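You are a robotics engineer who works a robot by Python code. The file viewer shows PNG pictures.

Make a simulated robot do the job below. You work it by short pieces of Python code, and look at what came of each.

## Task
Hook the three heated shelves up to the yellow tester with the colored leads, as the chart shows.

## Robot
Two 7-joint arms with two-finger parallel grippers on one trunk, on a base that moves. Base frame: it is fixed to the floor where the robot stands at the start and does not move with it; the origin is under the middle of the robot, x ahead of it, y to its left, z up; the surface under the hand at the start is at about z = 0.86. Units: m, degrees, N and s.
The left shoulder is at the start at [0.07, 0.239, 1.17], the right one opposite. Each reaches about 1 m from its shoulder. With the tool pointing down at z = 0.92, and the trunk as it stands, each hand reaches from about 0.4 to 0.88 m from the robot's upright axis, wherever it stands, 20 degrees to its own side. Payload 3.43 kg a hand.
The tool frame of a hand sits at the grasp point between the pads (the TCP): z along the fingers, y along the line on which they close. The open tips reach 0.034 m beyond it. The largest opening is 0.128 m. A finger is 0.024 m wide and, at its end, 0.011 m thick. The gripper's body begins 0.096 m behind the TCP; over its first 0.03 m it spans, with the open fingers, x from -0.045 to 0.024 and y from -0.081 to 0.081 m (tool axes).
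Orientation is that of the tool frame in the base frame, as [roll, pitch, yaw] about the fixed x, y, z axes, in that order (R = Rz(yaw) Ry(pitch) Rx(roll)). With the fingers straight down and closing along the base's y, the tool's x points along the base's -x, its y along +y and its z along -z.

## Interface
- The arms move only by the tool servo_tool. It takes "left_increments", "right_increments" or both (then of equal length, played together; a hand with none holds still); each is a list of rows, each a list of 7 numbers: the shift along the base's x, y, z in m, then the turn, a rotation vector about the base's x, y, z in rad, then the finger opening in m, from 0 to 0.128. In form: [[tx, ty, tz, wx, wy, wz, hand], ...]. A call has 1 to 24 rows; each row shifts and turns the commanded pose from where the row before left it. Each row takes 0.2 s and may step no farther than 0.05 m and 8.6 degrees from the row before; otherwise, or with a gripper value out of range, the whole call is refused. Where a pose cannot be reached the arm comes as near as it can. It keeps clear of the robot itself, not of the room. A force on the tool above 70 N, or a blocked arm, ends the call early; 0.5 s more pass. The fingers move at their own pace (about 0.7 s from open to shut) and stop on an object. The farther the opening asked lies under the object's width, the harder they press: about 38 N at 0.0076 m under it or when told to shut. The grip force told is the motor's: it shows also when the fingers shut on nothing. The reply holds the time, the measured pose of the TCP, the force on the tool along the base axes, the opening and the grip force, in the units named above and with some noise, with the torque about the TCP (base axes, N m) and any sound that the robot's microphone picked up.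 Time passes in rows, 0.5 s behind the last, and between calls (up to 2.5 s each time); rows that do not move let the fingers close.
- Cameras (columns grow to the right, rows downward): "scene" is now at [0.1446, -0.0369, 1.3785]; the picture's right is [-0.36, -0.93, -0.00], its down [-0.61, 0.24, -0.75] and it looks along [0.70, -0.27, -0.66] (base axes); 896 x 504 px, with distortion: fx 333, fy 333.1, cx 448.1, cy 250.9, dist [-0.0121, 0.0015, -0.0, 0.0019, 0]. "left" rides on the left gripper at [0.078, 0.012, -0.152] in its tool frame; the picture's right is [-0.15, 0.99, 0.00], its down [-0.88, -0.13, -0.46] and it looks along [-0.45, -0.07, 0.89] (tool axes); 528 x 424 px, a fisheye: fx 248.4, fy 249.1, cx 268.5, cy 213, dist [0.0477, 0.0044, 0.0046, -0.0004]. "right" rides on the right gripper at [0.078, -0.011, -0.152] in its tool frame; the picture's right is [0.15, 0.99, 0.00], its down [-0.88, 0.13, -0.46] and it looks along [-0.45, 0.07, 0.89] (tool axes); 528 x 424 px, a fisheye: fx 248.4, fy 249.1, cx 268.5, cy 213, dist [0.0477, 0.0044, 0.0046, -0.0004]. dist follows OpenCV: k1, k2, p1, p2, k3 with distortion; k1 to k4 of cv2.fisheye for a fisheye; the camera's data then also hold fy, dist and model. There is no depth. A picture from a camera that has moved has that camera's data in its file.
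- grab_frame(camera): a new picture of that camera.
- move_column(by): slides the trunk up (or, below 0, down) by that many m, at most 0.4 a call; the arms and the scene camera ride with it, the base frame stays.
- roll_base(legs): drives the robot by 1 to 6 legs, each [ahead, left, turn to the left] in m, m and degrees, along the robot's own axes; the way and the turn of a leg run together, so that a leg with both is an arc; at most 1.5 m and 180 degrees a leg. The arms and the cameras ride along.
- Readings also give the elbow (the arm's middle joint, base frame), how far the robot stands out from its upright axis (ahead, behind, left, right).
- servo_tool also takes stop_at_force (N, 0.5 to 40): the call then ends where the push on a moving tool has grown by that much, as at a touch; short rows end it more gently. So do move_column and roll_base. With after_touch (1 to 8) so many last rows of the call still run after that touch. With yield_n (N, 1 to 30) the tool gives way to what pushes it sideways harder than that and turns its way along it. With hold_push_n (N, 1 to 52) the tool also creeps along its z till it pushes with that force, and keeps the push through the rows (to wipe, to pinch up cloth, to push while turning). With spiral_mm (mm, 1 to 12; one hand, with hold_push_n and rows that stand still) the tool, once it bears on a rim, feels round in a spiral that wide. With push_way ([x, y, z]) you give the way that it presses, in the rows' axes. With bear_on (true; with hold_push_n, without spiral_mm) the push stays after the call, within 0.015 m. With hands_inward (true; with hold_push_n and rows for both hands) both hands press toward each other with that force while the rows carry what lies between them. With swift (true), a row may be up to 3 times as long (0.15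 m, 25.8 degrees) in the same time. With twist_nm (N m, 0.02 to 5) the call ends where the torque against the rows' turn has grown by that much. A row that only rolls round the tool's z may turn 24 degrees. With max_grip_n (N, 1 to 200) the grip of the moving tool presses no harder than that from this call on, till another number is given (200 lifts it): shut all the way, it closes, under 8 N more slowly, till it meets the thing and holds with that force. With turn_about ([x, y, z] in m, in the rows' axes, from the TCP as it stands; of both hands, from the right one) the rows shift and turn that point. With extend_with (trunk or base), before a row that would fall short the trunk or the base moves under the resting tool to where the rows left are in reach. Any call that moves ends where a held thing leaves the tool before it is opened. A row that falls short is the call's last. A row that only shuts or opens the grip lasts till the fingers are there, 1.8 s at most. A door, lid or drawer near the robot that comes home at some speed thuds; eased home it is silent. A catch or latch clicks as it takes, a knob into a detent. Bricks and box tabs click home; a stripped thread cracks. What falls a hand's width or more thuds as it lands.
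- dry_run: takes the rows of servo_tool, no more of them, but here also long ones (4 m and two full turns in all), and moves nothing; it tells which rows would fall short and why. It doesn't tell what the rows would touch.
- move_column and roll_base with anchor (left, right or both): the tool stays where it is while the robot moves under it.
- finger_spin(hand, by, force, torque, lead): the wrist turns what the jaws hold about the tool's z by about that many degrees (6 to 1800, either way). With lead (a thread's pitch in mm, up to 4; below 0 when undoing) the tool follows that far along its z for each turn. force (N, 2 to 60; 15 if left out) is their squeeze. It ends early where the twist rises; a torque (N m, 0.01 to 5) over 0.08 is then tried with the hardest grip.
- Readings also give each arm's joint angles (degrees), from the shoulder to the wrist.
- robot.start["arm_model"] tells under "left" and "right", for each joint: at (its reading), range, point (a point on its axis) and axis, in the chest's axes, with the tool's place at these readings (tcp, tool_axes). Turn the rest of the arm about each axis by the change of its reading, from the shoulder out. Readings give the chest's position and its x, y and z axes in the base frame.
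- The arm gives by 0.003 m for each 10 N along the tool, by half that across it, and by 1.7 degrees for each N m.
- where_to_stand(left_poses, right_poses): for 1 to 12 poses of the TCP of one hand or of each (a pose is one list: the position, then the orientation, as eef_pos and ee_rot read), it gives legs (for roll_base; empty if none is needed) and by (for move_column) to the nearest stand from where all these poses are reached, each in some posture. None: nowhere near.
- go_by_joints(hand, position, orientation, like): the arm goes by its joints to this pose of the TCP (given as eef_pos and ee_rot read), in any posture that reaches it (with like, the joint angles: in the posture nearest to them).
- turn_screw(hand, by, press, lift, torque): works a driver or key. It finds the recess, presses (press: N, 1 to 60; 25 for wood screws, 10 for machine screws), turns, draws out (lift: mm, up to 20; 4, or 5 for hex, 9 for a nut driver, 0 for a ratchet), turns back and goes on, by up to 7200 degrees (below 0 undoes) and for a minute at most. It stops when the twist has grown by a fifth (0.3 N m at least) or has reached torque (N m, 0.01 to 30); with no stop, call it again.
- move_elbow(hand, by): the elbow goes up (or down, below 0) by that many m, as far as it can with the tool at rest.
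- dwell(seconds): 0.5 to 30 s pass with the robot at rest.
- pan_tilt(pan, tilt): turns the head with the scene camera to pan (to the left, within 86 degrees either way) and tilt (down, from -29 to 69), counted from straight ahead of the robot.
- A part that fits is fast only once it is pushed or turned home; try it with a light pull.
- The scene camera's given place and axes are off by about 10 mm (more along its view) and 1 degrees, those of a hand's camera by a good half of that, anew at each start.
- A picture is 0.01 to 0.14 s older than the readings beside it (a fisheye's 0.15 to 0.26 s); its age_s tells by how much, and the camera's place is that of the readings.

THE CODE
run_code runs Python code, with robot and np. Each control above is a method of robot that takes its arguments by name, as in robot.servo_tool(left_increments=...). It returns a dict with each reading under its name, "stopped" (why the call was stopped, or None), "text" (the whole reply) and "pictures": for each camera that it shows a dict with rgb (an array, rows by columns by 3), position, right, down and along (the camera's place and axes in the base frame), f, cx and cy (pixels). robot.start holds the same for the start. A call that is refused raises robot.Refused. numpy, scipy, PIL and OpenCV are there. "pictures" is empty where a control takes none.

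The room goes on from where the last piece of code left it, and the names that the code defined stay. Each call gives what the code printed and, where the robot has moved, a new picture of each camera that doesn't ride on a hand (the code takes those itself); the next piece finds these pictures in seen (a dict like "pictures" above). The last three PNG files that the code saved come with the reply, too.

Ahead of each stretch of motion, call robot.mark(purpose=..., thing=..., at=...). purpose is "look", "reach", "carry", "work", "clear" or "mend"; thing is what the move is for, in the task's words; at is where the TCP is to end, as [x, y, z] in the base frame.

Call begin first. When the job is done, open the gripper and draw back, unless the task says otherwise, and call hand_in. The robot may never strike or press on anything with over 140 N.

Request:
begin()

```text
The code runs in /workdir/runs/start0.
time_s: 0.0
left_eef_pos: [0.7445, 0.0829, 1.1733]
left_ee_rot: [179.9, -0.1, -180.0]
left_contact_force: [0.0, -0.2, 0.4]
left_ft_torque: [-0.01, -0.03, 0.0]
left_width: 0.1277
left_gripper_force: 0.0
left_joint angles: [102.1, 6.6, -67.5, 46.6, 82.2, -115.4, 40.6]
left_elbow: [0.4893, 0.2606, 1.2705]
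right_eef_pos: [0.4109, -0.442, 1.1588]
right_ee_rot: [179.9, 0.0, 180.0]
right_contact_force: [0.3, 0.4, -0.3]
right_ft_torque: [-0.03, 0.01, 0.0]
right_width: 0.128
right_gripper_force: 0.1
right_joint angles: [-4.4, 117.4, 22.6, 118.9, -58.0, 90.7, -144.2]
right_elbow: [0.1164, -0.611, 1.3769]
trunk travel left (down, up): [-0.65, 0.29]
robot x, y, heading: [-0.0011, 0.0023, 0.1]
stands out: [0.803, 0.299, 0.343, 0.704]
chest position: [0.0045, -0.0021, 1.1697]
chest axes: [[1.0, 0.0, -0.0038], [0.0, 1.0, 0.0016], [0.0038, -0.0016, 1.0]]
head pan, tilt: [-21.2, 40.8]
at 0 s; pictures: scene
```

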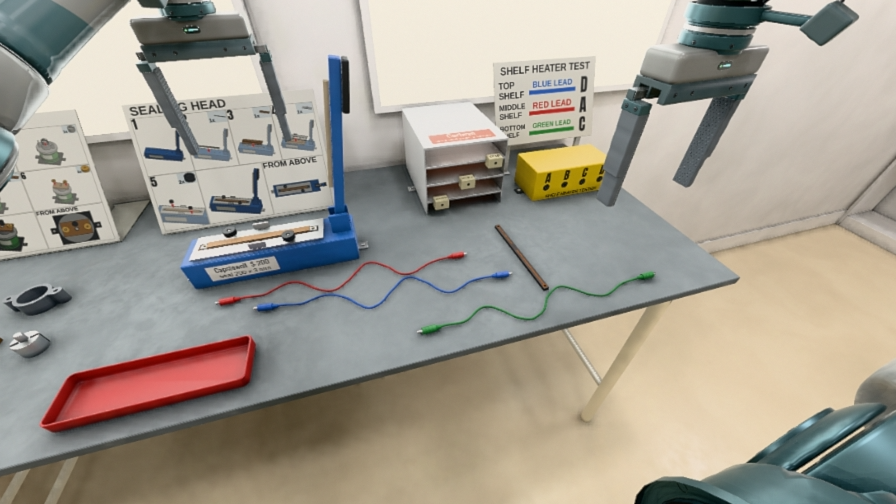

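```python
from PIL import Image
import cv2, json
print(robot.start.keys())
print(robot.start["arm_model"])
p=robot.start["pictures"]["scene"]
print({k:v for k,v in p.items() if k!='rgb'})
def save(p,name,crop=None,s=1):
    im=Image.fromarray(p['rgb'])
    if crop: im=im.crop(crop)
    if s!=1: im=im.resize((int(im.width*s),int(im.height*s)),Image.LANCZOS)
    im.save(name)
S0=p
save(p,'a.png',(380,40,700,240),4)
r=robot.grab_frame(camera='left'); print(r.keys()); L0=r['pictures']['left']; save(L0,'l.png',s=2)
r=robot.grab_frame(camera='right'); R0=r['pictures']['right']; save(R0,'r.png',s=2)
print({k:v for k,v in R0.items() if k!='rgb'})
```

```text
dict_keys(['stopped', 'text', 'time_s', 'left_eef_pos', 'left_ee_rot', 'left_contact_force', 'left_ft_torque', 'left_width', 'left_gripper_force', 'left_joint angles', 'left_elbow', 'right_eef_pos', 'right_ee_rot', 'right_contact_force', 'right_ft_torque', 'right_width', 'right_gripper_force', 'right_joint angles', 'right_elbow', 'trunk travel left (down, up)', 'robot x, y, heading', 'stands out', 'chest position', 'chest axes', 'head pan, tilt', 'pictures', 'arm_model'])
{'left': {'at': [102.08, 6.6, -67.46, 46.61, 82.16, -115.42, 40.61], 'range': [[-66.0, 170.0], [-23.0, 147.0], [-147.0, 147.0], [2.0, 144.0], [-164.0, 164.0], [-115.0, 115.0], [-172.0, 172.0]], 'point': [[0.0656, 0.1652, 0.0003], [0.0656, 0.2414, 0.0002], [0.1903, 0.2562, 0.0274], [0.4821, 0.2608, 0.1038], [0.5782, 0.2209, 0.1467], [0.7345, 0.0865, 0.2462], [0.7349, 0.0864, 0.1912]], 'axis': [[0.0, -1.0, 0.0016], [-0.2129, 0.0016, 0.9771], [-0.9706, -0.1153, -0.2113], [0.2397, -0.3822, -0.8924], [-0.6829, 0.587, -0.4348], [-0.6509, -0.7591, -0.0027], [-0.0065, 0.002, 1.0]], 'slides': [False, False, False, False, False, False, False], 'tcp': [0.736, 0.086,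 0.0102], 'tool_axes': [[-1.0, 0.0, -0.0065], [0.0001, 1.0, -0.002], [0.0065, -0.002, -1.0]]}, 'right': {'at': [-4.4, 117.38, 22.64, 118.94, -57.98, 90.71, -144.22], 'range': [[-66.0, 170.0], [-23.0, 147.0], [-147.0, 147.0], [2.0, 144.0], [-164.0, 164.0], [-115.0, 115.0], [-172.0, 172.0]], 'point': [[0.0656, -0.1614, 0.0009], [0.0656, -0.2375, 0.001], [0.0699, -0.3516, 0.0601], [0.1108, -0.6118, 0.207], [0.2141, -0.5714, 0.2263], [0.3997, -0.4376, 0.23], [0.4001, -0.4377, 0.175]], 'axis': [[0.0, -1.0, 0.0016], [-0.9973, 0.0001, 0.073], [0.0336, -0.8872, 0.4601], [-0.3241, 0.4258, 0.8448], [0.8111, 0.5847, 0.0165], [-0.5847, 0.8112, -0.0055], [0.0066, -0.0021, -1.0]], 'slides': [False, False, False, False, False, False, False], 'tcp': [0.4013, -0.4381, -0.006], 'tool_axes': [[-1.0, -0.0001, -0.0066], [0.0, 1.0, -0.0021], [0.0066, -0.0021, -1.0]]}}
{'position': array([ 0.1446, -0.0369,  1.3785]), 'right': array([-3.618e-01, -9.323e-01, -2.000e-04]), 'down': array([-0.6123,  0.2378, -0.754 ]), 'along': array([ 0.7029, -0.2727, -0.6569]), 'f': 333.0, 'cx': 448.1, 'cy': 250.9, 'fy': 333.1, 'dist': array([-0.0121,  0.0015, -0.    ,  0.0019,  0.    ]), 'model': 'radial', 'age_s': 0.031}
dict_keys(['stopped', 'text', 'taken', 'pictures'])
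{'position': array([ 0.3325, -0.4523,  1.3107]), 'right': array([-0.1483,  0.9889,  0.0011]), 'down': array([0.8804, 0.1314, 0.4557]), 'along': array([ 0.4505,  0.0686, -0.8901]), 'f': 248.4, 'cx': 268.5, 'cy': 213.0, 'fy': 249.1, 'dist': array([ 0.0477,  0.0044,  0.0046, -0.0004]), 'model': 'fisheye', 'age_s': 0.219}
at 0 s; pictures: a.png, l.png, r.png
```

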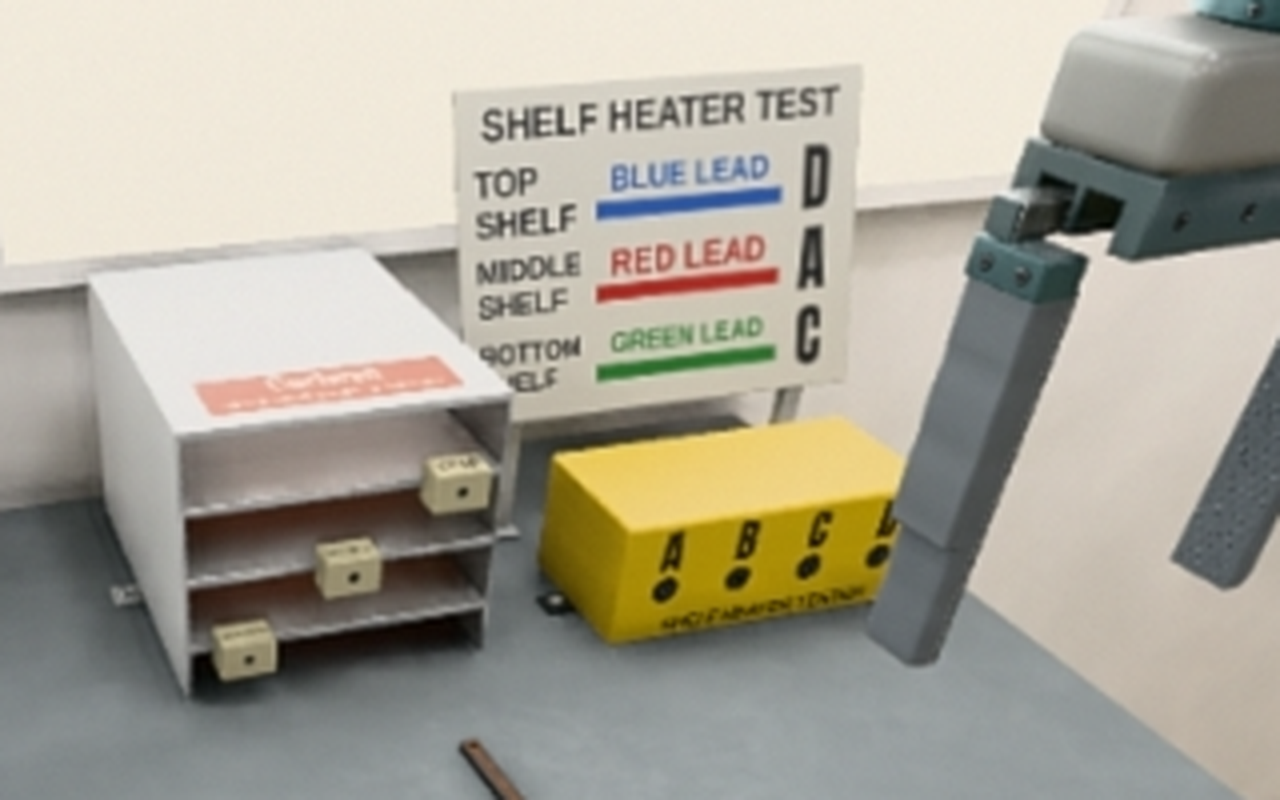

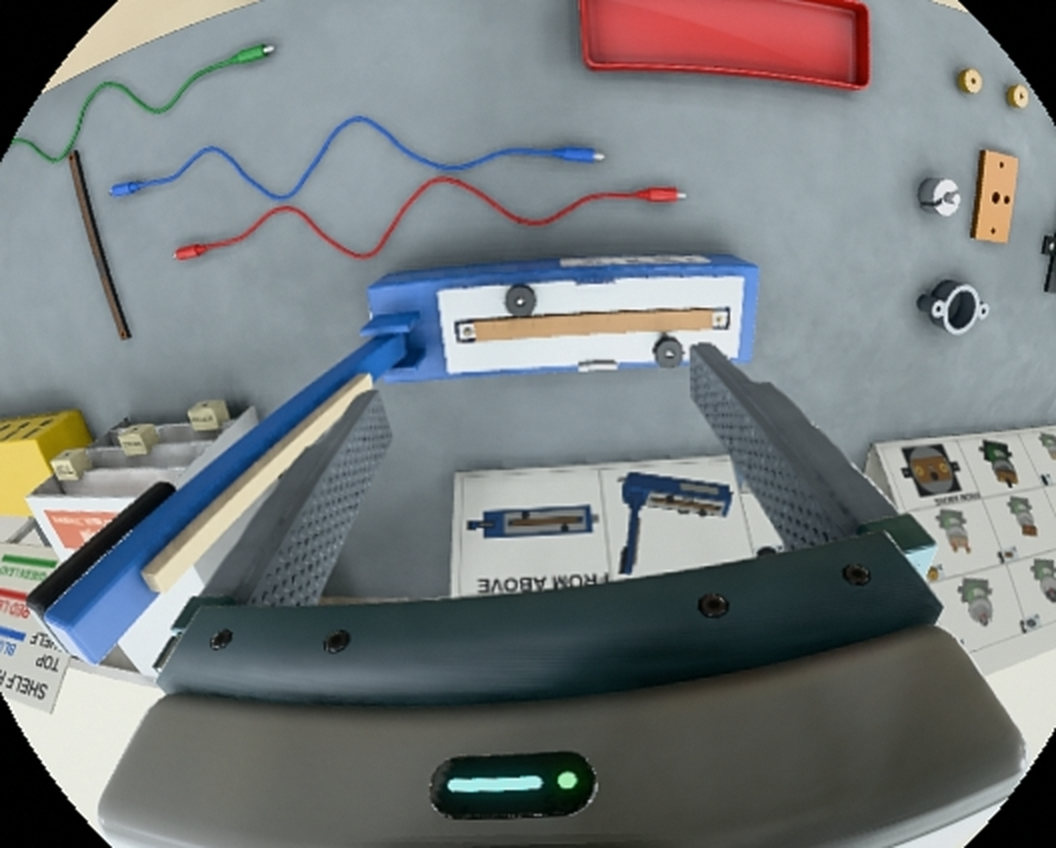

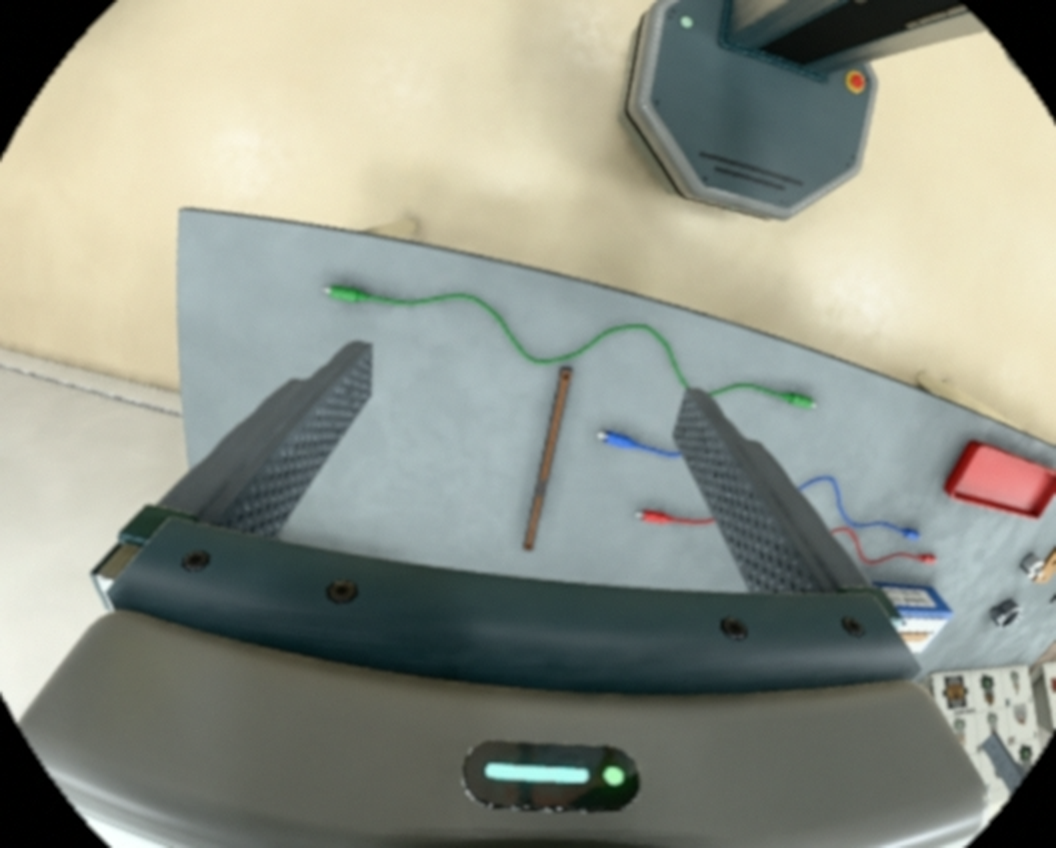

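```python
from scipy.spatial.transform import Rotation as Rot
np.set_printoptions(precision=4,suppress=True,linewidth=150)
def camR(p): 
    M=np.stack([p['right'],p['down'],p['along']],1).astype(float)
    u,s,vt=np.linalg.svd(M); return u@vt
def Kmat(p): return np.array([[p['f'],0,p['cx']],[0,p['fy'],p['cy']],[0,0,1.]])
def ray(p,uv):
    a=np.array(uv,float).reshape(1,1,2)
    if p['model']=='fisheye': n=cv2.fisheye.undistortPoints(a,Kmat(p),np.array(p['dist'],float))
    else: n=cv2.undistortPoints(a,Kmat(p),np.array(p['dist'],float))
    d=camR(p)@np.array([*n.ravel(),1.]); return d/np.linalg.norm(d)
def onz(p,uv,z):
    d=ray(p,uv); o=np.array(p['position']); return o+d*(z-o[2])/d[2]
def proj(p,X):
    X=np.atleast_2d(np.array(X,float)); c=(X-np.array(p['position']))@camR(p)
    if p['model']=='fisheye':
        r=np.hypot(c[:,0],c[:,1]); th=np.arctan2(r,c[:,2]); k=p['dist']
        td=th*(1+k[0]*th**2+k[1]*th**4+k[2]*th**6+k[3]*th**8)
        return np.stack([p['cx']+p['f']*td*c[:,0]/r,p['cy']+p['fy']*td*c[:,1]/r],1)
    return cv2.projectPoints(c,np.zeros(3),np.zeros(3),Kmat(p),np.array(p['dist'],float))[0].reshape(-1,2)
def tri(obs):
    A=np.zeros((3,3));b=np.zeros(3)
    for p,uv in obs:
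        d=ray(p,uv);M=np.eye(3)-np.outer(d,d);A+=M;b+=M@np.array(p['position'])
    X=np.linalg.solve(A,b)
    return X,[np.round(proj(p,X)[0]-uv,1) for p,uv in obs]
for n,s,l,r in [('green L tip',(417.5,332.5),(136.5,24.3),(408,202)),('green R tip',(656,274),None,(163,145)),('blue L',(252,309),(302,78),None),('blue R',(512,274),(54,96),(298.5,217.5)),('red L',(215,302.5),(342.5,97.5),None),('red R',(467,254),(86.5,129),(318,257))]:
    o=[(S0,s)]+([(L0,l)] if l else [])+([(R0,r)] if r else [])
    print(n,tri(o),onz(S0,s,0.865))
for n,s in [('rack bl',(427,213.5)),('rack br',(500.5,202)),('tester bl',(533,200.5)),('tester back l',(515,182)),('table corner',(739,279)),('table edge',(0,468)),('strip a',(497,226)),('strip b',(547,289))]:
    print(n,onz(S0,s,0.86))
print(tri([(S0,(739,279)),(R0,(90,105))]))
print(tri([(S0,(497.5,226.5)),(R0,(264,274)),(L0,(62.5,168.5))]))
save(S0,'a.png',(190,220,440,350),5)
save(S0,'b.png',(430,220,680,350),5)
save(L0,'c.png',(0,170,150,290),8)
```

```text
green L tip (array([ 0.4889, -0.1189,  0.8716]), [array([3.9, 3. ]), array([0.5, 2.1]), array([2.7, 2.3])]) [ 0.5021 -0.1153  0.865 ]
green R tip (array([ 0.4458, -0.6286,  0.8795]), [array([2.2, 1.2]), array([0.9, 2.3])]) [ 0.459 -0.644  0.865]
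blue L (array([0.6462, 0.1582, 0.8903]), [array([ 2.5, -0.8]), array([ 2.4, -0.9])]) [0.6718 0.1729 0.865 ]
blue R (array([ 0.5573, -0.3508,  0.8739]), [array([3.7, 1.9]), array([0.4, 2.2]), array([3.1, 1.6])]) [ 0.5726 -0.3518  0.865 ]
red L (array([0.6857, 0.2241, 0.8927]), [array([ 2.8, -0.6]), array([ 2.4, -0.7])]) [0.7168 0.244  0.865 ]
red R (array([ 0.6506, -0.2865,  0.8728]), [array([3. , 2.2]), array([0.3, 1.9]), array([2.4, 1.8])]) [ 0.668 -0.287  0.865]
rack bl [ 0.8647 -0.2546  0.86  ]
rack br [ 0.8432 -0.468   0.86  ]
tester bl [ 0.8165 -0.5586  0.86  ]
tester back l [ 0.9281 -0.5638  0.86  ]
table corner [ 0.3847 -0.8062  0.86  ]
table edge [0.4995 0.4892 0.86  ]
strip a [ 0.7452 -0.4058  0.86  ]
strip b [ 0.5112 -0.4012  0.86  ]
(array([ 0.377 , -0.7957,  0.8697]), [array([2.7, 0.5]), array([1.2, 1.9])])
(array([ 0.7163, -0.3989,  0.8726]), [array([2.9, 2.5]), array([2.5, 1.7]), array([-0.2,  2.2])])
at 0 s; pictures: a.png, b.png, c.png
```

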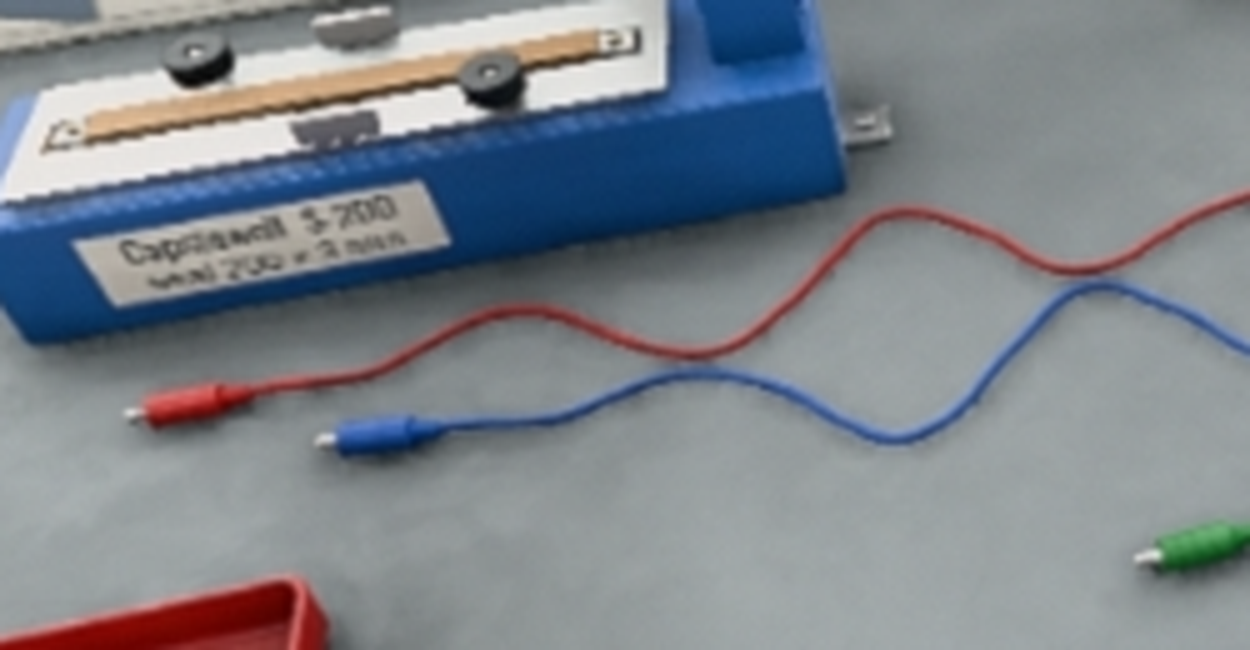

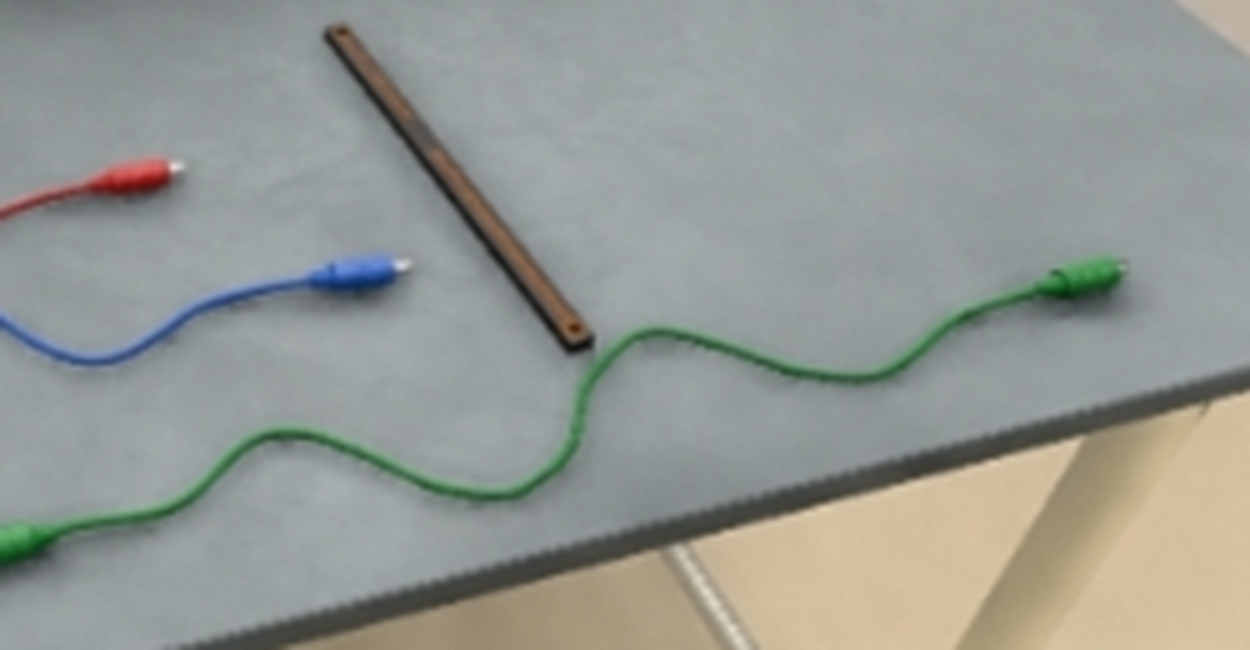

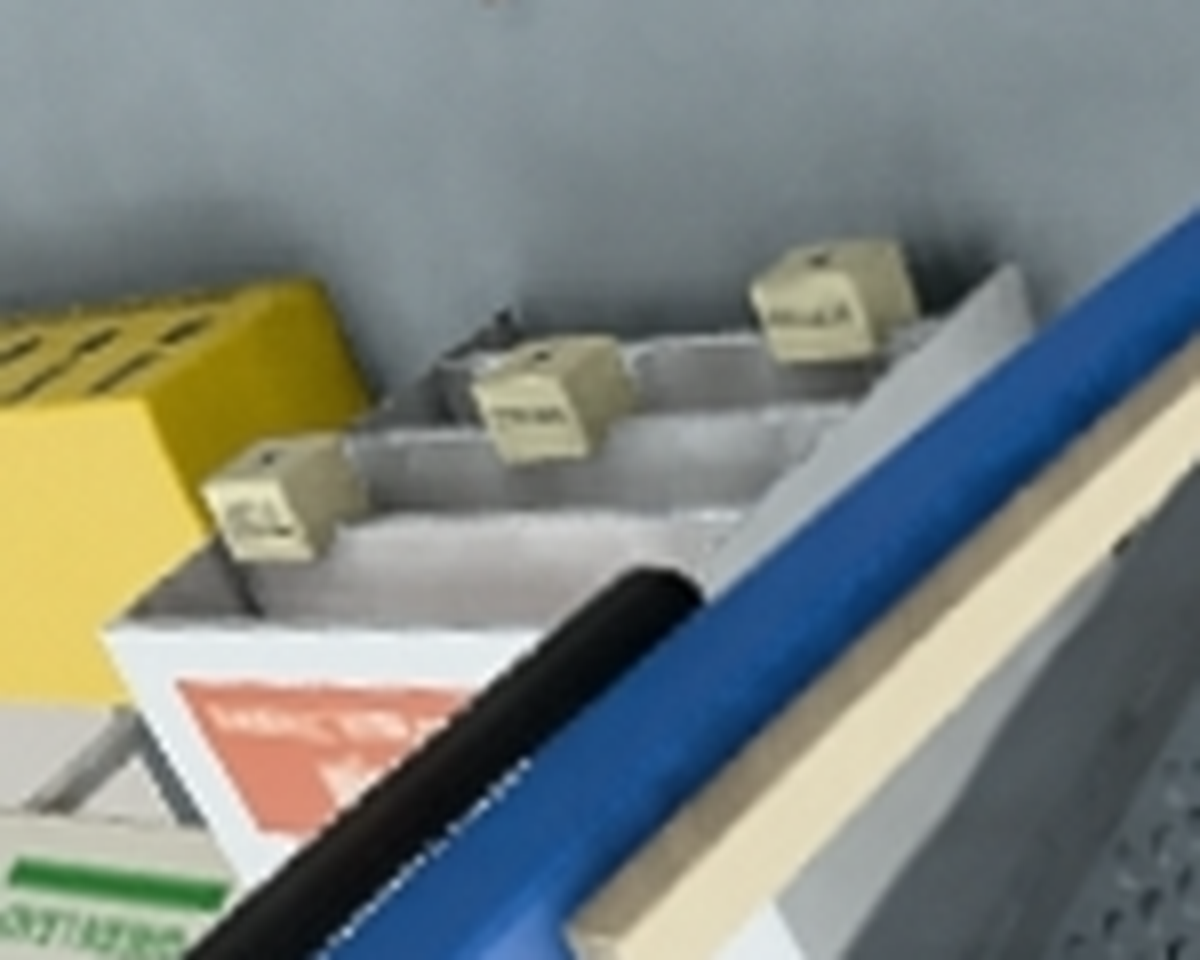

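```python
def c2p(x,y,crop,s): return (crop[0]+x/s-0.5,crop[1]+y/s-0.5)
for n,s,l in [('bot',(249,660),(820,260)),('mid',(353,577),(543,356)),('top',(461,492),(268,457))]:
    print(n,tri([(S0,c2p(*s,(380,40),4)),(L0,c2p(*l,(0,170),8))]))
print('lever top',tri([(S0,(333,56)),(L0,(36,318))]))
print('lever base',onz(S0,(343,231),0.92),onz(S0,(359,257),0.865),onz(S0,(195,289),0.865))
def Rh(yaw,tilt):
    a=np.radians(yaw);t=np.radians(tilt);d=np.array([np.cos(a),np.sin(a),0]);ez=np.array([0,0,1.])
    z=d*np.sin(t)-ez*np.cos(t);x=-d*np.cos(t)-ez*np.sin(t)
    return np.stack([x,np.cross(z,x),z],1)
def eul(R): return Rot.from_matrix(R).as_euler('xyz',degrees=True)
def Rof(e): return Rot.from_euler('xyz',e,degrees=True).as_matrix()
T=18
Lp=[((0.487,-0.14,0.90),80),((0.80,-0.29,0.92),-5),((0.655,0.145,0.90),85),((0.785,-0.43,1.02),-5),((0.698,0.21,0.9),85),((0.79,-0.36,0.97),-5)]
Rp=[((0.448,-0.605,0.90),-93),((0.76,-0.70,0.93),-5),((0.558,-0.33,0.90),-100),((0.755,-0.75,0.93),-5),((0.652,-0.265,0.9),-95),((0.77,-0.59,0.93),-5)]
r=robot.where_to_stand(left_poses=[list(p)+eul(Rh(y,T)).tolist() for p,y in Lp],right_poses=[list(p)+eul(Rh(y,T)).tolist() for p,y in Rp]);print(r)
st=robot.start
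def rows_via(p0,R0,wps,w=0.05):
    rows=[];p0=np.array(p0)
    for p,R in wps:
        rows.append([*(np.array(p)-p0),*Rot.from_matrix(R@R0.T).as_rotvec(),w]);p0=np.array(p);R0=R
    return [[float(v) for v in r] for r in rows]
for sh in [(0.03,-0.28,0),(0.08,-0.28,0)]:
  for h,P in (('left',Lp),('right',Rp)):
    for k in (0,2,4):
        w=[(np.array(P[k][0])-sh+[0,0,0.15],Rh(P[k][1],T)),(np.array(P[k][0])-sh,Rh(P[k][1],T)),(np.array(P[k][0])-sh+[0,0,0.2],Rh(P[k][1],T)),(np.array(P[k+1][0])-sh+[-0.08,0,0.15],Rh(P[k+1][1],T)),(np.array(P[k+1][0])-sh+[0.02,0,0],Rh(P[k+1][1],T))]
        r=robot.dry_run(**{h+'_increments':rows_via(st[h+'_eef_pos'],Rof(st[h+'_ee_rot']),w)})
        print(sh,h,k,r['text'])
```

```text
bot (array([ 0.7969, -0.2716,  0.9236]), [array([-0.6,  0.9]), array([-1. ,  0.8])])
mid (array([ 0.7929, -0.3373,  0.9682]), [array([-0.8,  1.5]), array([-1.5,  1.3])])
top (array([ 0.7883, -0.4037,  1.0138]), [array([-0.8,  1.7]), array([-1.5,  1.3])])
lever top (array([ 0.7599, -0.08  ,  1.2617]), [array([-0.4,  5. ]), array([-6.4,  7.8])])
lever base [ 0.7849 -0.0307  0.92  ] [ 0.7485 -0.0509  0.865 ] [0.773  0.2885 0.865 ]
{'stopped': None, 'text': 'legs: [[0.15, -0.225, 0.0], [0.0, 0.0, -15.0]]\nby: 0.1', 'legs': [[0.15, -0.225, 0.0], [0.0, 0.0, -15.0]], 'by': 0.1, 'pictures': {}}
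(0.03, -0.28, 0) left 0 left hand would fall short: row 2 (row 2: joint 3, 7 at its end (1 is at the shoulder); short by 0.01 m and 0.0 degrees; another posture of the arm reaches the last pose; with extend_with the robot looks for a place from which the rows are in reach)
(0.03, -0.28, 0) left 2 every row is in reach
(0.03, -0.28, 0) left 4 every row is in reach
(0.03, -0.28, 0) right 0 every row is in reach
(0.03, -0.28, 0) right 2 right hand would fall short: row 1, 2, 3, 4 (row 1: joint 1, 2 at its end (1 is at the shoulder); short by 0.132 m and 31.0 degrees; another posture of the arm reaches the last pose; with extend_with the robot looks for a place from which the rows are in reach)
(0.03, -0.28, 0) right 4 right hand would fall short: row 1, 2, 3, 4 (row 1: joint 1, 2 at its end (1 is at the shoulder); short by 0.212 m and 39.0 degrees; another posture of the arm reaches the last pose; with extend_with the robot looks for a place from which the rows are in reach)
(0.08, -0.28, 0) left 0 left hand would fall short: row 2 (row 2: joint 3, 7 at its end (1 is at the shoulder); short by 0.05 m and 0.0 degrees; another posture of the arm reaches the last pose; with extend_with the robot looks for a place from which the rows are in reach)
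(0.08, -0.28, 0) left 2 every row is in reach
(0.08, -0.28, 0) left 4 every row is in reach
(0.08, -0.28, 0) right 0 right hand would fall short: row 2, 3 (row 2: joint 4 at its end (1 is at the shoulder); short by 0.12 m and 0.0 degrees; another posture of the arm reaches the last pose; with extend_with the robot looks for a place from which the rows are in reach)
(0.08, -0.28, 0) right 2 right hand would fall short: row 1, 2, 3, 4 (row 1: joint 1, 2 at its end (1 is at the shoulder); short by 0.125 m and 30.0 degrees; another posture of the arm reaches the last pose; with extend_with the robot looks for a place from which the rows are in reach)
(0.08, -0.28, 0) right 4 right hand would fall short: row 1, 2, 3, 4 (row 1: joint 1, 2 at its end (1 is at the shoulder); short by 0.197 m and 38.0 degrees; another posture of the arm reaches the last pose; with extend_with the robot looks for a place from which the rows are in reach)
at 0 s; pictures: scene
```

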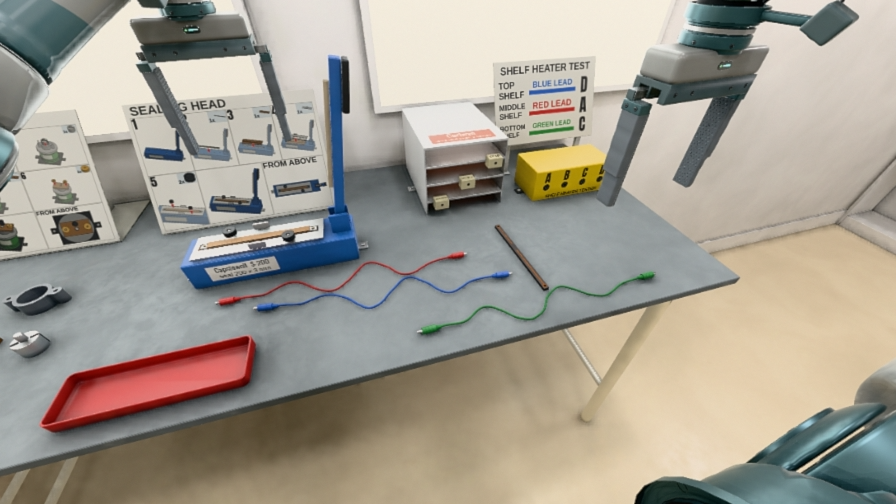

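```python
from scipy.optimize import least_squares
AM=robot.start['arm_model']
def rod(a,t):
    K=np.array([[0,-a[2],a[1]],[a[2],0,-a[0]],[-a[1],a[0],0]]);return np.eye(3)+np.sin(t)*K+(1-np.cos(t))*K@K
for h in AM:
    m=AM[h];m['_ax']=[np.array(a)/np.linalg.norm(a) for a in m['axis']];m['_pt']=np.array(m['point']);m['_rg']=np.array(m['range'])
def fk(h,q,full=False):
    m=AM[h];R=np.eye(3);t=np.zeros(3);pts=[];axs=[]
    for i in range(7):
        p=m['_pt'][i];pts.append(R@p+t);axs.append(R@m['_ax'][i])
        Ri=rod(m['_ax'][i],np.radians(q[i]-m['at'][i]));t=R@(p-Ri@p)+t;R=R@Ri
    P=R@np.array(m['tcp'])+t;RR=R@np.array(m['tool_axes']).T
    return (P,RR,np.array(pts),np.array(axs)) if full else (P,RR)
def ik(h,p,R,q0,center=0.0,it=60):
    m=AM[h];q=np.array(q0,float);lo,hi=m['_rg'].T;mid=(lo+hi)/2;half=(hi-lo)/2
    for k in range(it):
        P,RR,pts,axs=fk(h,q,True)
        e=np.r_[p-P,0.3*Rot.from_matrix(R@RR.T).as_rotvec()]
        J=np.vstack([np.cross(axs,P-pts).T,0.3*axs.T])
        Ji=J.T@np.linalg.inv(J@J.T+1e-4*np.eye(6))
        dq=Ji@e
        if center and k<it-8:
            g=-((q-mid)/half)**5*center; dq+=(np.eye(7)-np.linalg.pinv(J)@J)@g
        n=np.abs(dq).max()
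        if n>0.3:dq*=0.3/n
        q=np.clip(q+np.degrees(dq),lo,hi)
    P,RR,pts,axs=fk(h,q,True)
    return q,np.linalg.norm(np.r_[p-P,0.3*Rot.from_matrix(R@RR.T).as_rotvec()]),np.min(np.minimum(q-lo,hi-q)),pts[3]
print(fk('left',[0]*7,True)); print(fk('right',[0]*7,True))
rng=np.random.default_rng(0)
chest=np.array([0.03,-0.28,1.27])
for h,P in (('left',Lp),('right',Rp)):
    for p,y in P[:4]:
        sols=[]
        for i in range(25):
            lo,hi=AM[h]['_rg'].T
            q,e,mg,el=ik(h,np.array(p)-chest,Rh(y,T),rng.uniform(lo,hi),0.3,80)
            if e<1e-3 and not any(np.abs(q-s[0]).max()<15 for s in sols): sols.append((q,mg,el))
        print(h,p,y)
        for q,mg,el in sorted(sols,key=lambda s:-s[1])[:4]: print('   ',np.round(q),round(mg),np.round(el+chest,2))
```

```text
(array([ 0.0693,  0.2397, -1.0008]), array([[-1.    ,  0.0002,  0.0037],
       [ 0.0001,  1.    , -0.0017],
       [-0.0037, -0.0017, -1.    ]]), array([[ 0.0656,  0.1652,  0.0003],
       [ 0.0656,  0.2414,  0.0002],
       [ 0.0661,  0.2412, -0.1283],
       [ 0.1   ,  0.2407, -0.4281],
       [ 0.0677,  0.2405, -0.5359],
       [ 0.0685,  0.2401, -0.7648],
       [ 0.0687,  0.2401, -0.8198]]), array([[ 0.    , -1.    ,  0.0016],
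       [ 1.    ,  0.    ,  0.0037],
       [-0.0037,  0.0016,  1.    ],
       [ 0.    , -1.    ,  0.0016],
       [-0.0036,  0.0016,  1.    ],
       [-0.0001, -1.    ,  0.0017],
       [-0.0037,  0.0017,  1.    ]]))
(array([ 0.0693, -0.2391, -0.9999]), array([[-1.    ,  0.0001,  0.0037],
       [ 0.    ,  1.    , -0.0016],
       [-0.0037, -0.0016, -1.    ]]), array([[ 0.0656, -0.1614,  0.0009],
       [ 0.0656, -0.2375,  0.001 ],
       [ 0.0661, -0.2376, -0.1276],
       [ 0.0998, -0.2382, -0.4273],
       [ 0.0675, -0.2384, -0.5351],
       [ 0.0684, -0.2388, -0.7639],
       [ 0.0686, -0.2388, -0.8189]]), array([[ 0.    , -1.    ,  0.0016],
       [-1.    , -0.    , -0.0037],
       [ 0.0037, -0.0016, -1.    ],
       [ 0.    , -1.    ,  0.0016],
       [ 0.0038, -0.0016, -1.    ],
       [-0.0001, -1.    ,  0.0017],
       [ 0.0037, -0.0016, -1.    ]]))
left (0.487, -0.14, 0.9) 80
    [  88.   23. -114.  121. -104.   88.    1.] 23 [0.5  0.1  1.25]
left (0.8, -0.29, 0.92) -5
    [ 77.   6. -87.  63.  63. -75.  54.] 29 [ 0.51 -0.02  1.18]
    [  84.    6. -101.   63. -106.   67. -123.] 29 [ 0.52 -0.03  1.22]
left (0.655, 0.145, 0.9) 85
    [  83.   50. -102.   92. -110.   85.  -49.] 30 [0.39 0.27 1.23]
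    [ 75.  50. -90.  92.  66. -90. 129.] 25 [0.38 0.27 1.19]
    [  46.  -17.   42.   92.  124.  101. -145.] 6 [ 0.42 -0.14  1.  ]
    [  47.  -17.   44.   92.  -57. -100.   34.] 6 [ 0.42 -0.14  1.01]
left (0.785, -0.43, 1.02) -5
    [ 85. -11. -84.  47.  67. -81.  54.] 12 [ 0.51 -0.15  1.24]
    [  91.  -11.  -98.   47.  -99.   74. -124.] 12 [ 0.51 -0.15  1.27]
right (0.448, -0.605, 0.9) -93
    [  81.   54. -108.  131. -112.   93.   -6.] 13 [ 0.37 -0.85  1.22]
    [  65.   55.  -87.  131.   65. -104.  169.] 3 [ 0.34 -0.85  1.16]
right (0.76, -0.7, 0.93) -5
    [ 72.  51. -79.  81.  69. -70.  37.] 45 [ 0.38 -0.83  1.19]
    [  82.   51.  -95.   81. -105.   63. -141.] 31 [ 0.39 -0.83  1.23]
    [ 59. -12.  55.  81. -40. -96. -45.] 11 [ 0.47 -0.45  1.07]
    [ 91. -16. 111.  81. 103.  61. 115.] 7 [ 0.52 -0.43  1.27]
right (0.558, -0.33, 0.9) -100
    [  88.   11. -111.   97.  -92.   87.    7.] 28 [ 0.52 -0.57  1.25]
right (0.755, -0.75, 0.93) -5
    [ 65.  53. -66.  78.  66. -74.  28.] 41 [ 0.36 -0.84  1.16]
    [ 54.  48. -46.  78.  57. -83.  23.] 32 [ 0.36 -0.82  1.11]
    [  81.   54.  -94.   78. -102.   62. -148.] 24 [ 0.37 -0.85  1.23]
    [ 67. -11.  71.  78. -50. -89. -55.] 12 [ 0.49 -0.47  1.12]
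at 0 s; pictures: none, as the robot has not moved
```

```python
import itertools,time
Lp=[((0.487,-0.14,0.90),82),((0.78,-0.275,0.945),-5),((0.655,0.145,0.90),85),((0.775,-0.41,1.03),-5),((0.698,0.21,0.9),85),((0.78,-0.34,0.99),-5)]
Rp=[((0.448,-0.605,0.90),-93),((0.75,-0.69,0.93),-5),((0.558,-0.33,0.90),-100),((0.745,-0.74,0.93),-5),((0.652,-0.265,0.9),-95),((0.76,-0.58,0.93),-5)]
def evalstand(x,y,hd,z):
    Rb=Rot.from_euler('z',hd,degrees=True).as_matrix();c=np.array([x,y,z]);out=[]
    for h,P,q0 in (('left',Lp,[77,20,-87,80,63,-80,90]),('right',Rp,[82,40,-100,95,-105,75,-70])):
        for p,yw in P:
            q,e,mg,el=ik(h,Rb.T@(np.array(p)-c),Rb.T@Rh(yw,T),q0,0.3,35)
            out.append(mg if e<2e-3 else -e*1000)
    return np.array(out)
res=[];t0=time.time()
for x,y,hd,z in itertools.product([-0.06,0,0.06],[-0.25,-0.32,-0.39],[-10,0],[1.17,1.27,1.35]):
    o=evalstand(x,y,hd,z);res.append((o.min(),x,y,hd,z,o))
for r in sorted(res,key=lambda r:-r[0])[:14]: print(r[1:5],np.round(r[5]))
print(time.time()-t0)
```

```text
(0, -0.32, 0, 1.35) [10. 34. 31. 18. 36. 27. 24. 35. 27. 29. 12. 46.]
(0.06, -0.39, 0, 1.35) [ 8. 42. 34. 33. 38. 39. 17. 47. 20. 47.  7. 46.]
(0, -0.39, 0, 1.17) [ 6. 36. 23. 28. 26. 34. 16. 42. 20. 37.  5. 41.]
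(0, -0.25, 0, 1.35) [ 6. 25. 28.  5. 32. 16. 25. 25. 29. 17. 23. 38.]
(0.06, -0.32, 0, 1.35) [ 4. 39. 29. 24. 34. 32. 15. 44. 29. 37. 17. 47.]
(0, -0.39, 0, 1.27) [ 9. 40. 29. 29. 33. 37. 20. 44. 19. 38.  3. 47.]
(0, -0.32, 0, 1.27) [ 2. 36. 27. 19. 30. 28. 18. 35. 27. 29. 15. 46.]
(-0.06, -0.32, 0, 1.27) [11. 27. 28.  2. 33. 19. 25. 25. 26. 19.  5. 35.]
(0.06, -0.39, 0, 1.27) [ 2. 38. 28. 34. 32. 36. 10. 47. 20. 46.  9. 45.]
(0, -0.25, -10, 1.35) [ 1. 41. 29. 24. 34. 33. 28. 17. 24.  9.  7. 31.]
(0.06, -0.32, -10, 1.35) [ 1. 40. 32. 35. 37. 37. 22. 39. 17. 32.  4. 45.]
(0.06, -0.25, 0, 1.35) [ 0. 31. 25. 14. 30. 23. 15. 34. 29. 26. 27. 48.]
(0, -0.32, 0, 1.17) [-4. 35. 22. 18. 24. 28. 14. 34. 26. 28. 16. 42.]
(-0.06, -0.32, 0, 1.17) [ 9. 29. 23. -7. 26. 19. 23. 25. 24. 19.  9. 35.]
10.63534688949585
at 0 s; pictures: none, as the robot has not moved
```

```python
state=dict(robot.start); LOG=[]
def upd(r,show=True):
    for k,v in r.items():
        if k not in('pictures','text'): state[k]=v
    LOG.append(r)
    if show:
        print('t',r.get('time_s'),'stopped:',r.get('stopped'))
        for h in('left','right'):
            if h+'_eef_pos' in r: print(' ',h,r[h+'_eef_pos'],r[h+'_ee_rot'],'F',r[h+'_contact_force'],'w',r[h+'_width'],'g',r[h+'_gripper_force'],'q',np.round(r[h+'_joint angles']))
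        known=('time_s','left_','right_','trunk','robot x','stands','chest','head')
        for l in r['text'].split('\n'):
            if not l.startswith(known): print('  >',l)
    return r
def pos(h): return np.array(state[h+'_eef_pos'],float)
def rot(h): return Rof(state[h+'_ee_rot'])
robot.mark(purpose='reach',thing='green lead',at=[0.487,-0.14,0.90])
r=upd(robot.move_column(by=0.17,anchor='both')); print(r['text'])
ch=np.array(state['chest position'])
q1,e,mg,el=ik('right',np.array([0.445,-0.285,1.06])-ch,Rh(-93,T),[81,54,-108,131,-112,93,-6],0.3);print(q1,e,mg,el+ch)
q0=np.array(state['right_joint angles'])
for s in np.linspace(0,1,9):
    P,R,pts,_=fk('right',q0+(q1-q0)*s,True);print(np.round(P+ch,3),np.round(R[:,2],2),np.round(pts[3]+ch,2))
print(robot.dry_run(left_increments=rows_via(pos('left'),rot('left'),[((0.487,0.18,1.06),Rh(82,T)),((0.487,0.18,0.90),Rh(82,T))]))['text'])
```

```text
t 3.0 stopped: None
  left [0.7449, 0.0818, 1.1734] [179.9, -0.1, -180.0] F [0.2, 0.2, -1.2] w 0.1277 g 0.0 q [  87.   12.  -70.   62.   78. -106.   47.]
  right [0.4112, -0.4409, 1.1593] [179.9, -0.1, 180.0] F [0.2, 0.8, 0.3] w 0.128 g 0.0 q [ -17.  109.   15.  129.  -78.   76. -137.]
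time_s: 3.0
left_eef_pos: [0.7449, 0.0818, 1.1734]
left_ee_rot: [179.9, -0.1, -180.0]
left_contact_force: [0.2, 0.2, -1.2]
left_ft_torque: [0.03, 0.01, 0.0]
left_width: 0.1277
left_gripper_force: 0.0
left_joint angles: [87.2, 12.4, -70.1, 61.8, 78.1, -105.5, 47.2]
left_elbow: [0.4964, 0.3, 1.3276]
right_eef_pos: [0.4112, -0.4409, 1.1593]
right_ee_rot: [179.9, -0.1, 180.0]
right_contact_force: [0.2, 0.8, 0.3]
right_ft_torque: [0.01, 0.0, -0.03]
right_width: 0.128
right_gripper_force: 0.0
right_joint angles: [-16.9, 109.3, 14.6, 129.3, -77.5, 75.9, -137.0]
right_elbow: [0.1429, -0.6419, 1.4727]
trunk travel left (down, up): [-0.82, 0.12]
robot x, y, heading: [-0.0011, 0.0023, 0.1]
stands out: [0.8, 0.299, 0.385, 0.729]
chest position: [0.0044, -0.0015, 1.337]
chest axes: [[1.0, 0.0, -0.0039], [0.0, 1.0, 0.0016], [0.0039, -0.0016, 1.0]]
head pan, tilt: [-21.2, 40.8]
[  98.3576   47.0185 -110.8966  131.4239  -96.239    93.0965   -2.8791] 3.5776316520929505e-16 12.576147568786439 [ 0.3826 -0.5315  1.3739]
[ 0.406 -0.44   1.163] [ 0.01 -0.   -1.  ] [ 0.14 -0.64  1.47]
[ 0.382 -0.459  1.132] [-0.01  0.07 -1.  ] [ 0.11 -0.66  1.42]
[ 0.37  -0.447  1.095] [-0.03  0.15 -0.99] [ 0.1  -0.67  1.36]
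[ 0.371 -0.412  1.062] [-0.07  0.22 -0.97] [ 0.12 -0.67  1.31]
[ 0.38  -0.365  1.039] [-0.11  0.24 -0.96] [ 0.16 -0.65  1.27]
[ 0.392 -0.318  1.029] [-0.15  0.2  -0.97] [ 0.22 -0.63  1.25]
[ 0.406 -0.285  1.028] [-0.16  0.09 -0.98] [ 0.28 -0.6   1.27]
[ 0.422 -0.272  1.038] [-0.11 -0.09 -0.99] [ 0.34 -0.57  1.31]
[ 0.445 -0.285  1.06 ] [-0.02 -0.31 -0.95] [ 0.38 -0.53  1.37]
every row is in reach
at 3 s; pictures: scene
```

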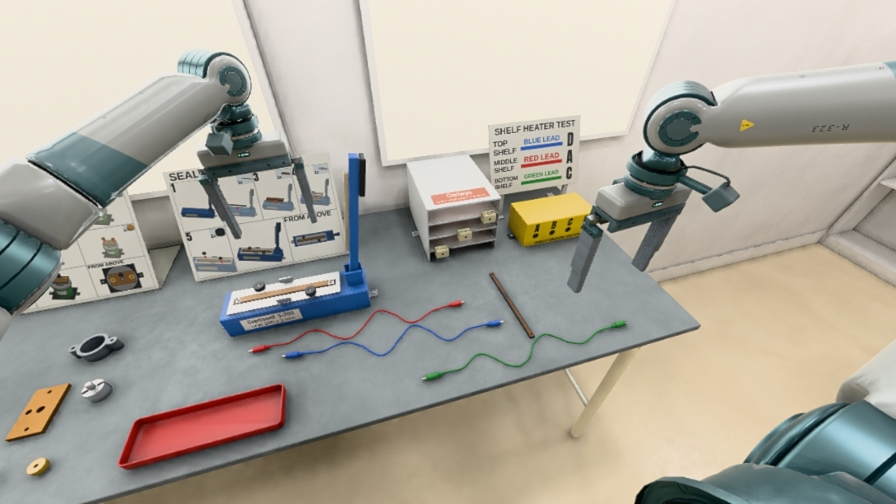

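```python
from scipy.interpolate import PchipInterpolator
from scipy.spatial.transform import Slerp
S1=seen['scene']
def path_rows(h,wps,w=None,n=None,vmax=0.04,amax=7.0,w0=None):
    # wps: list of (pos,R); smooth path with ease in/out
    P=[pos(h)]+[np.array(p,float) for p,R in wps];Rs=[rot(h)]+[R for p,R in wps]
    seg=[max(np.linalg.norm(P[i+1]-P[i])/vmax,np.degrees(Rot.from_matrix(Rs[i+1]@Rs[i].T).magnitude())/amax,1e-3) for i in range(len(wps))]
    u=np.r_[0,np.cumsum(seg)]
    if n is None: return int(np.ceil(u[-1]*1.25))+1
    f=PchipInterpolator(u,np.array(P)) if len(u)>2 else (lambda s:np.array([P[0]+(P[1]-P[0])*k/u[-1] for k in s]))
    sl=Slerp(u,Rot.from_matrix(np.array(Rs)))
    v=np.minimum(1,np.minimum(np.arange(1,n+1),np.arange(n,0,-1))/2.5); s=np.r_[0,np.cumsum(v)];s=np.clip(s/s[-1]*u[-1],0,u[-1])
    PP=f(s);RR=sl(s)
    ww=WID[h] if w is None else w
    return [[float(x) for x in (*(PP[i+1]-PP[i]),*(RR[i+1]*RR[i].inv()).as_rotvec(),ww)] for i in range(n)]
WID={'left':0.128,'right':0.128}
def move(left=None,right=None,wl=None,wr=None,vmax=0.04,amax=7.0,dry=False,show=True,**kw):
    hs={h:(w,ww) for h,w,ww in(('left',left,wl),('right',right,wr)) if w is not None}
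    n=max(path_rows(h,w,vmax=vmax,amax=amax) for h,(w,ww) in hs.items())
    n=min(n,24)
    a={h+'_increments':path_rows(h,w,ww,n,vmax,amax) for h,(w,ww) in hs.items()}
    if dry: print(n,robot.dry_run(**a)['text']);return
    r=upd(robot.servo_tool(**a,**kw),show)
    for h,(w,ww) in hs.items():
        if ww is not None: WID[h]=ww
    return r
PICS={}
def snap(name,cams=('left','right','scene')):
    for c in cams:
        p=robot.grab_frame(camera=c)['pictures'][c]; p['cam']=c
        p['tcp']={h:(pos(h),rot(h),state[h+'_width']) for h in('left','right')}
        PICS[name+c[0]]=p
robot.mark(purpose='reach',thing='green lead',at=[0.487,-0.14,1.06])
move(left=[((0.487,0.18,1.06),Rh(82,T))],wl=0.05)
robot.mark(purpose='reach',thing='green lead',at=[0.445,-0.605,1.06])
r=upd(robot.go_by_joints(hand='right',position=[0.445,-0.285,1.06],orientation=eul(Rh(-93,T)).tolist(),like=[float(x) for x in q1]))
```

```text
t 7.3 stopped: None
  left [0.4861, 0.1812, 1.0612] [-179.9, 18.1, -98.4] F [-0.2, 0.6, -0.4] w 0.0497 g 0.0 q [  88.   33.  -96.  124.   82. -103.  173.]
  right [0.41, -0.4424, 1.1584] [179.9, 0.0, 180.0] F [-0.7, -0.4, 0.6] w 0.128 g 0.1 q [ -17.  109.   15.  129.  -77.   76. -137.]
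  > left joints allow a turn about the tool's z of: [340.0, 0.0]
t 14.1 stopped: None
  left [0.4869, 0.1815, 1.0617] [-179.9, 18.1, -98.4] F [0.2, -0.3, 0.6] w 0.0497 g 0.1 q [  87.   33.  -95.  124.   82. -104.  173.]
  right [0.4452, -0.2853, 1.0593] [179.9, 17.7, 87.2] F [0.0, -0.1, -0.2] w 0.128 g 0.1 q [ 100.   47. -113.  132.  -96.   92.   -2.]
at 14 s; pictures: scene
```

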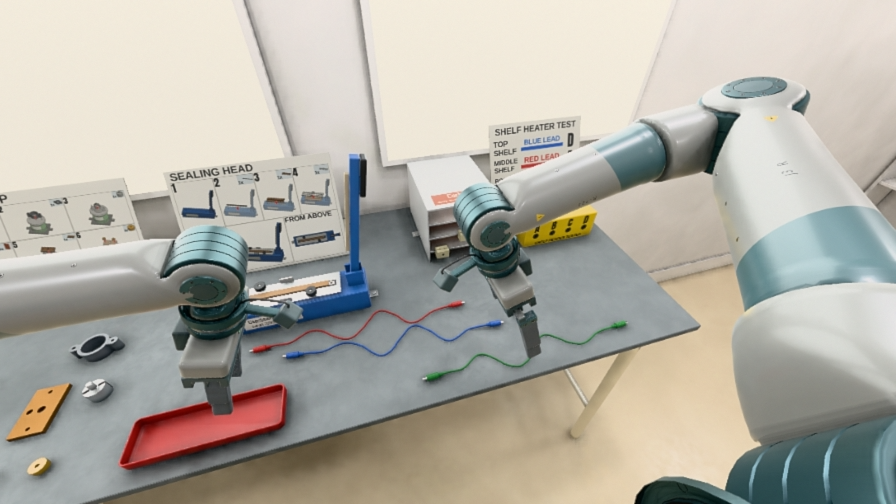

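```python
snap('a')
robot.mark(purpose='reach',thing='green lead',at=[0.487,-0.14,1.06])
r=upd(robot.roll_base(legs=[[0,-0.325,0]]));print(state['robot x, y, heading'],state['chest position'])
snap('b')
save(PICS['bl'],'a.png',s=2);save(PICS['br'],'b.png',s=2);save(PICS['ar'],'c.png',s=2)
```

```text
t 16.8 stopped: None
  left [0.4867, -0.1475, 1.0618] [-179.9, 18.3, -98.2] F [0.2, -1.2, -0.1] w 0.0497 g 0.1 q [  87.   33.  -95.  124.   82. -104.  173.]
  right [0.4453, -0.613, 1.0596] [-179.8, 17.9, 87.0] F [-0.2, -0.2, -0.2] w 0.128 g 0.1 q [ 100.   47. -113.  132.  -96.   92.   -2.]
[-0.0016, -0.329, 0.2] [0.0059, -0.329, 1.3378]
at 17 s; pictures: scene, a.png, b.png, c.png
```

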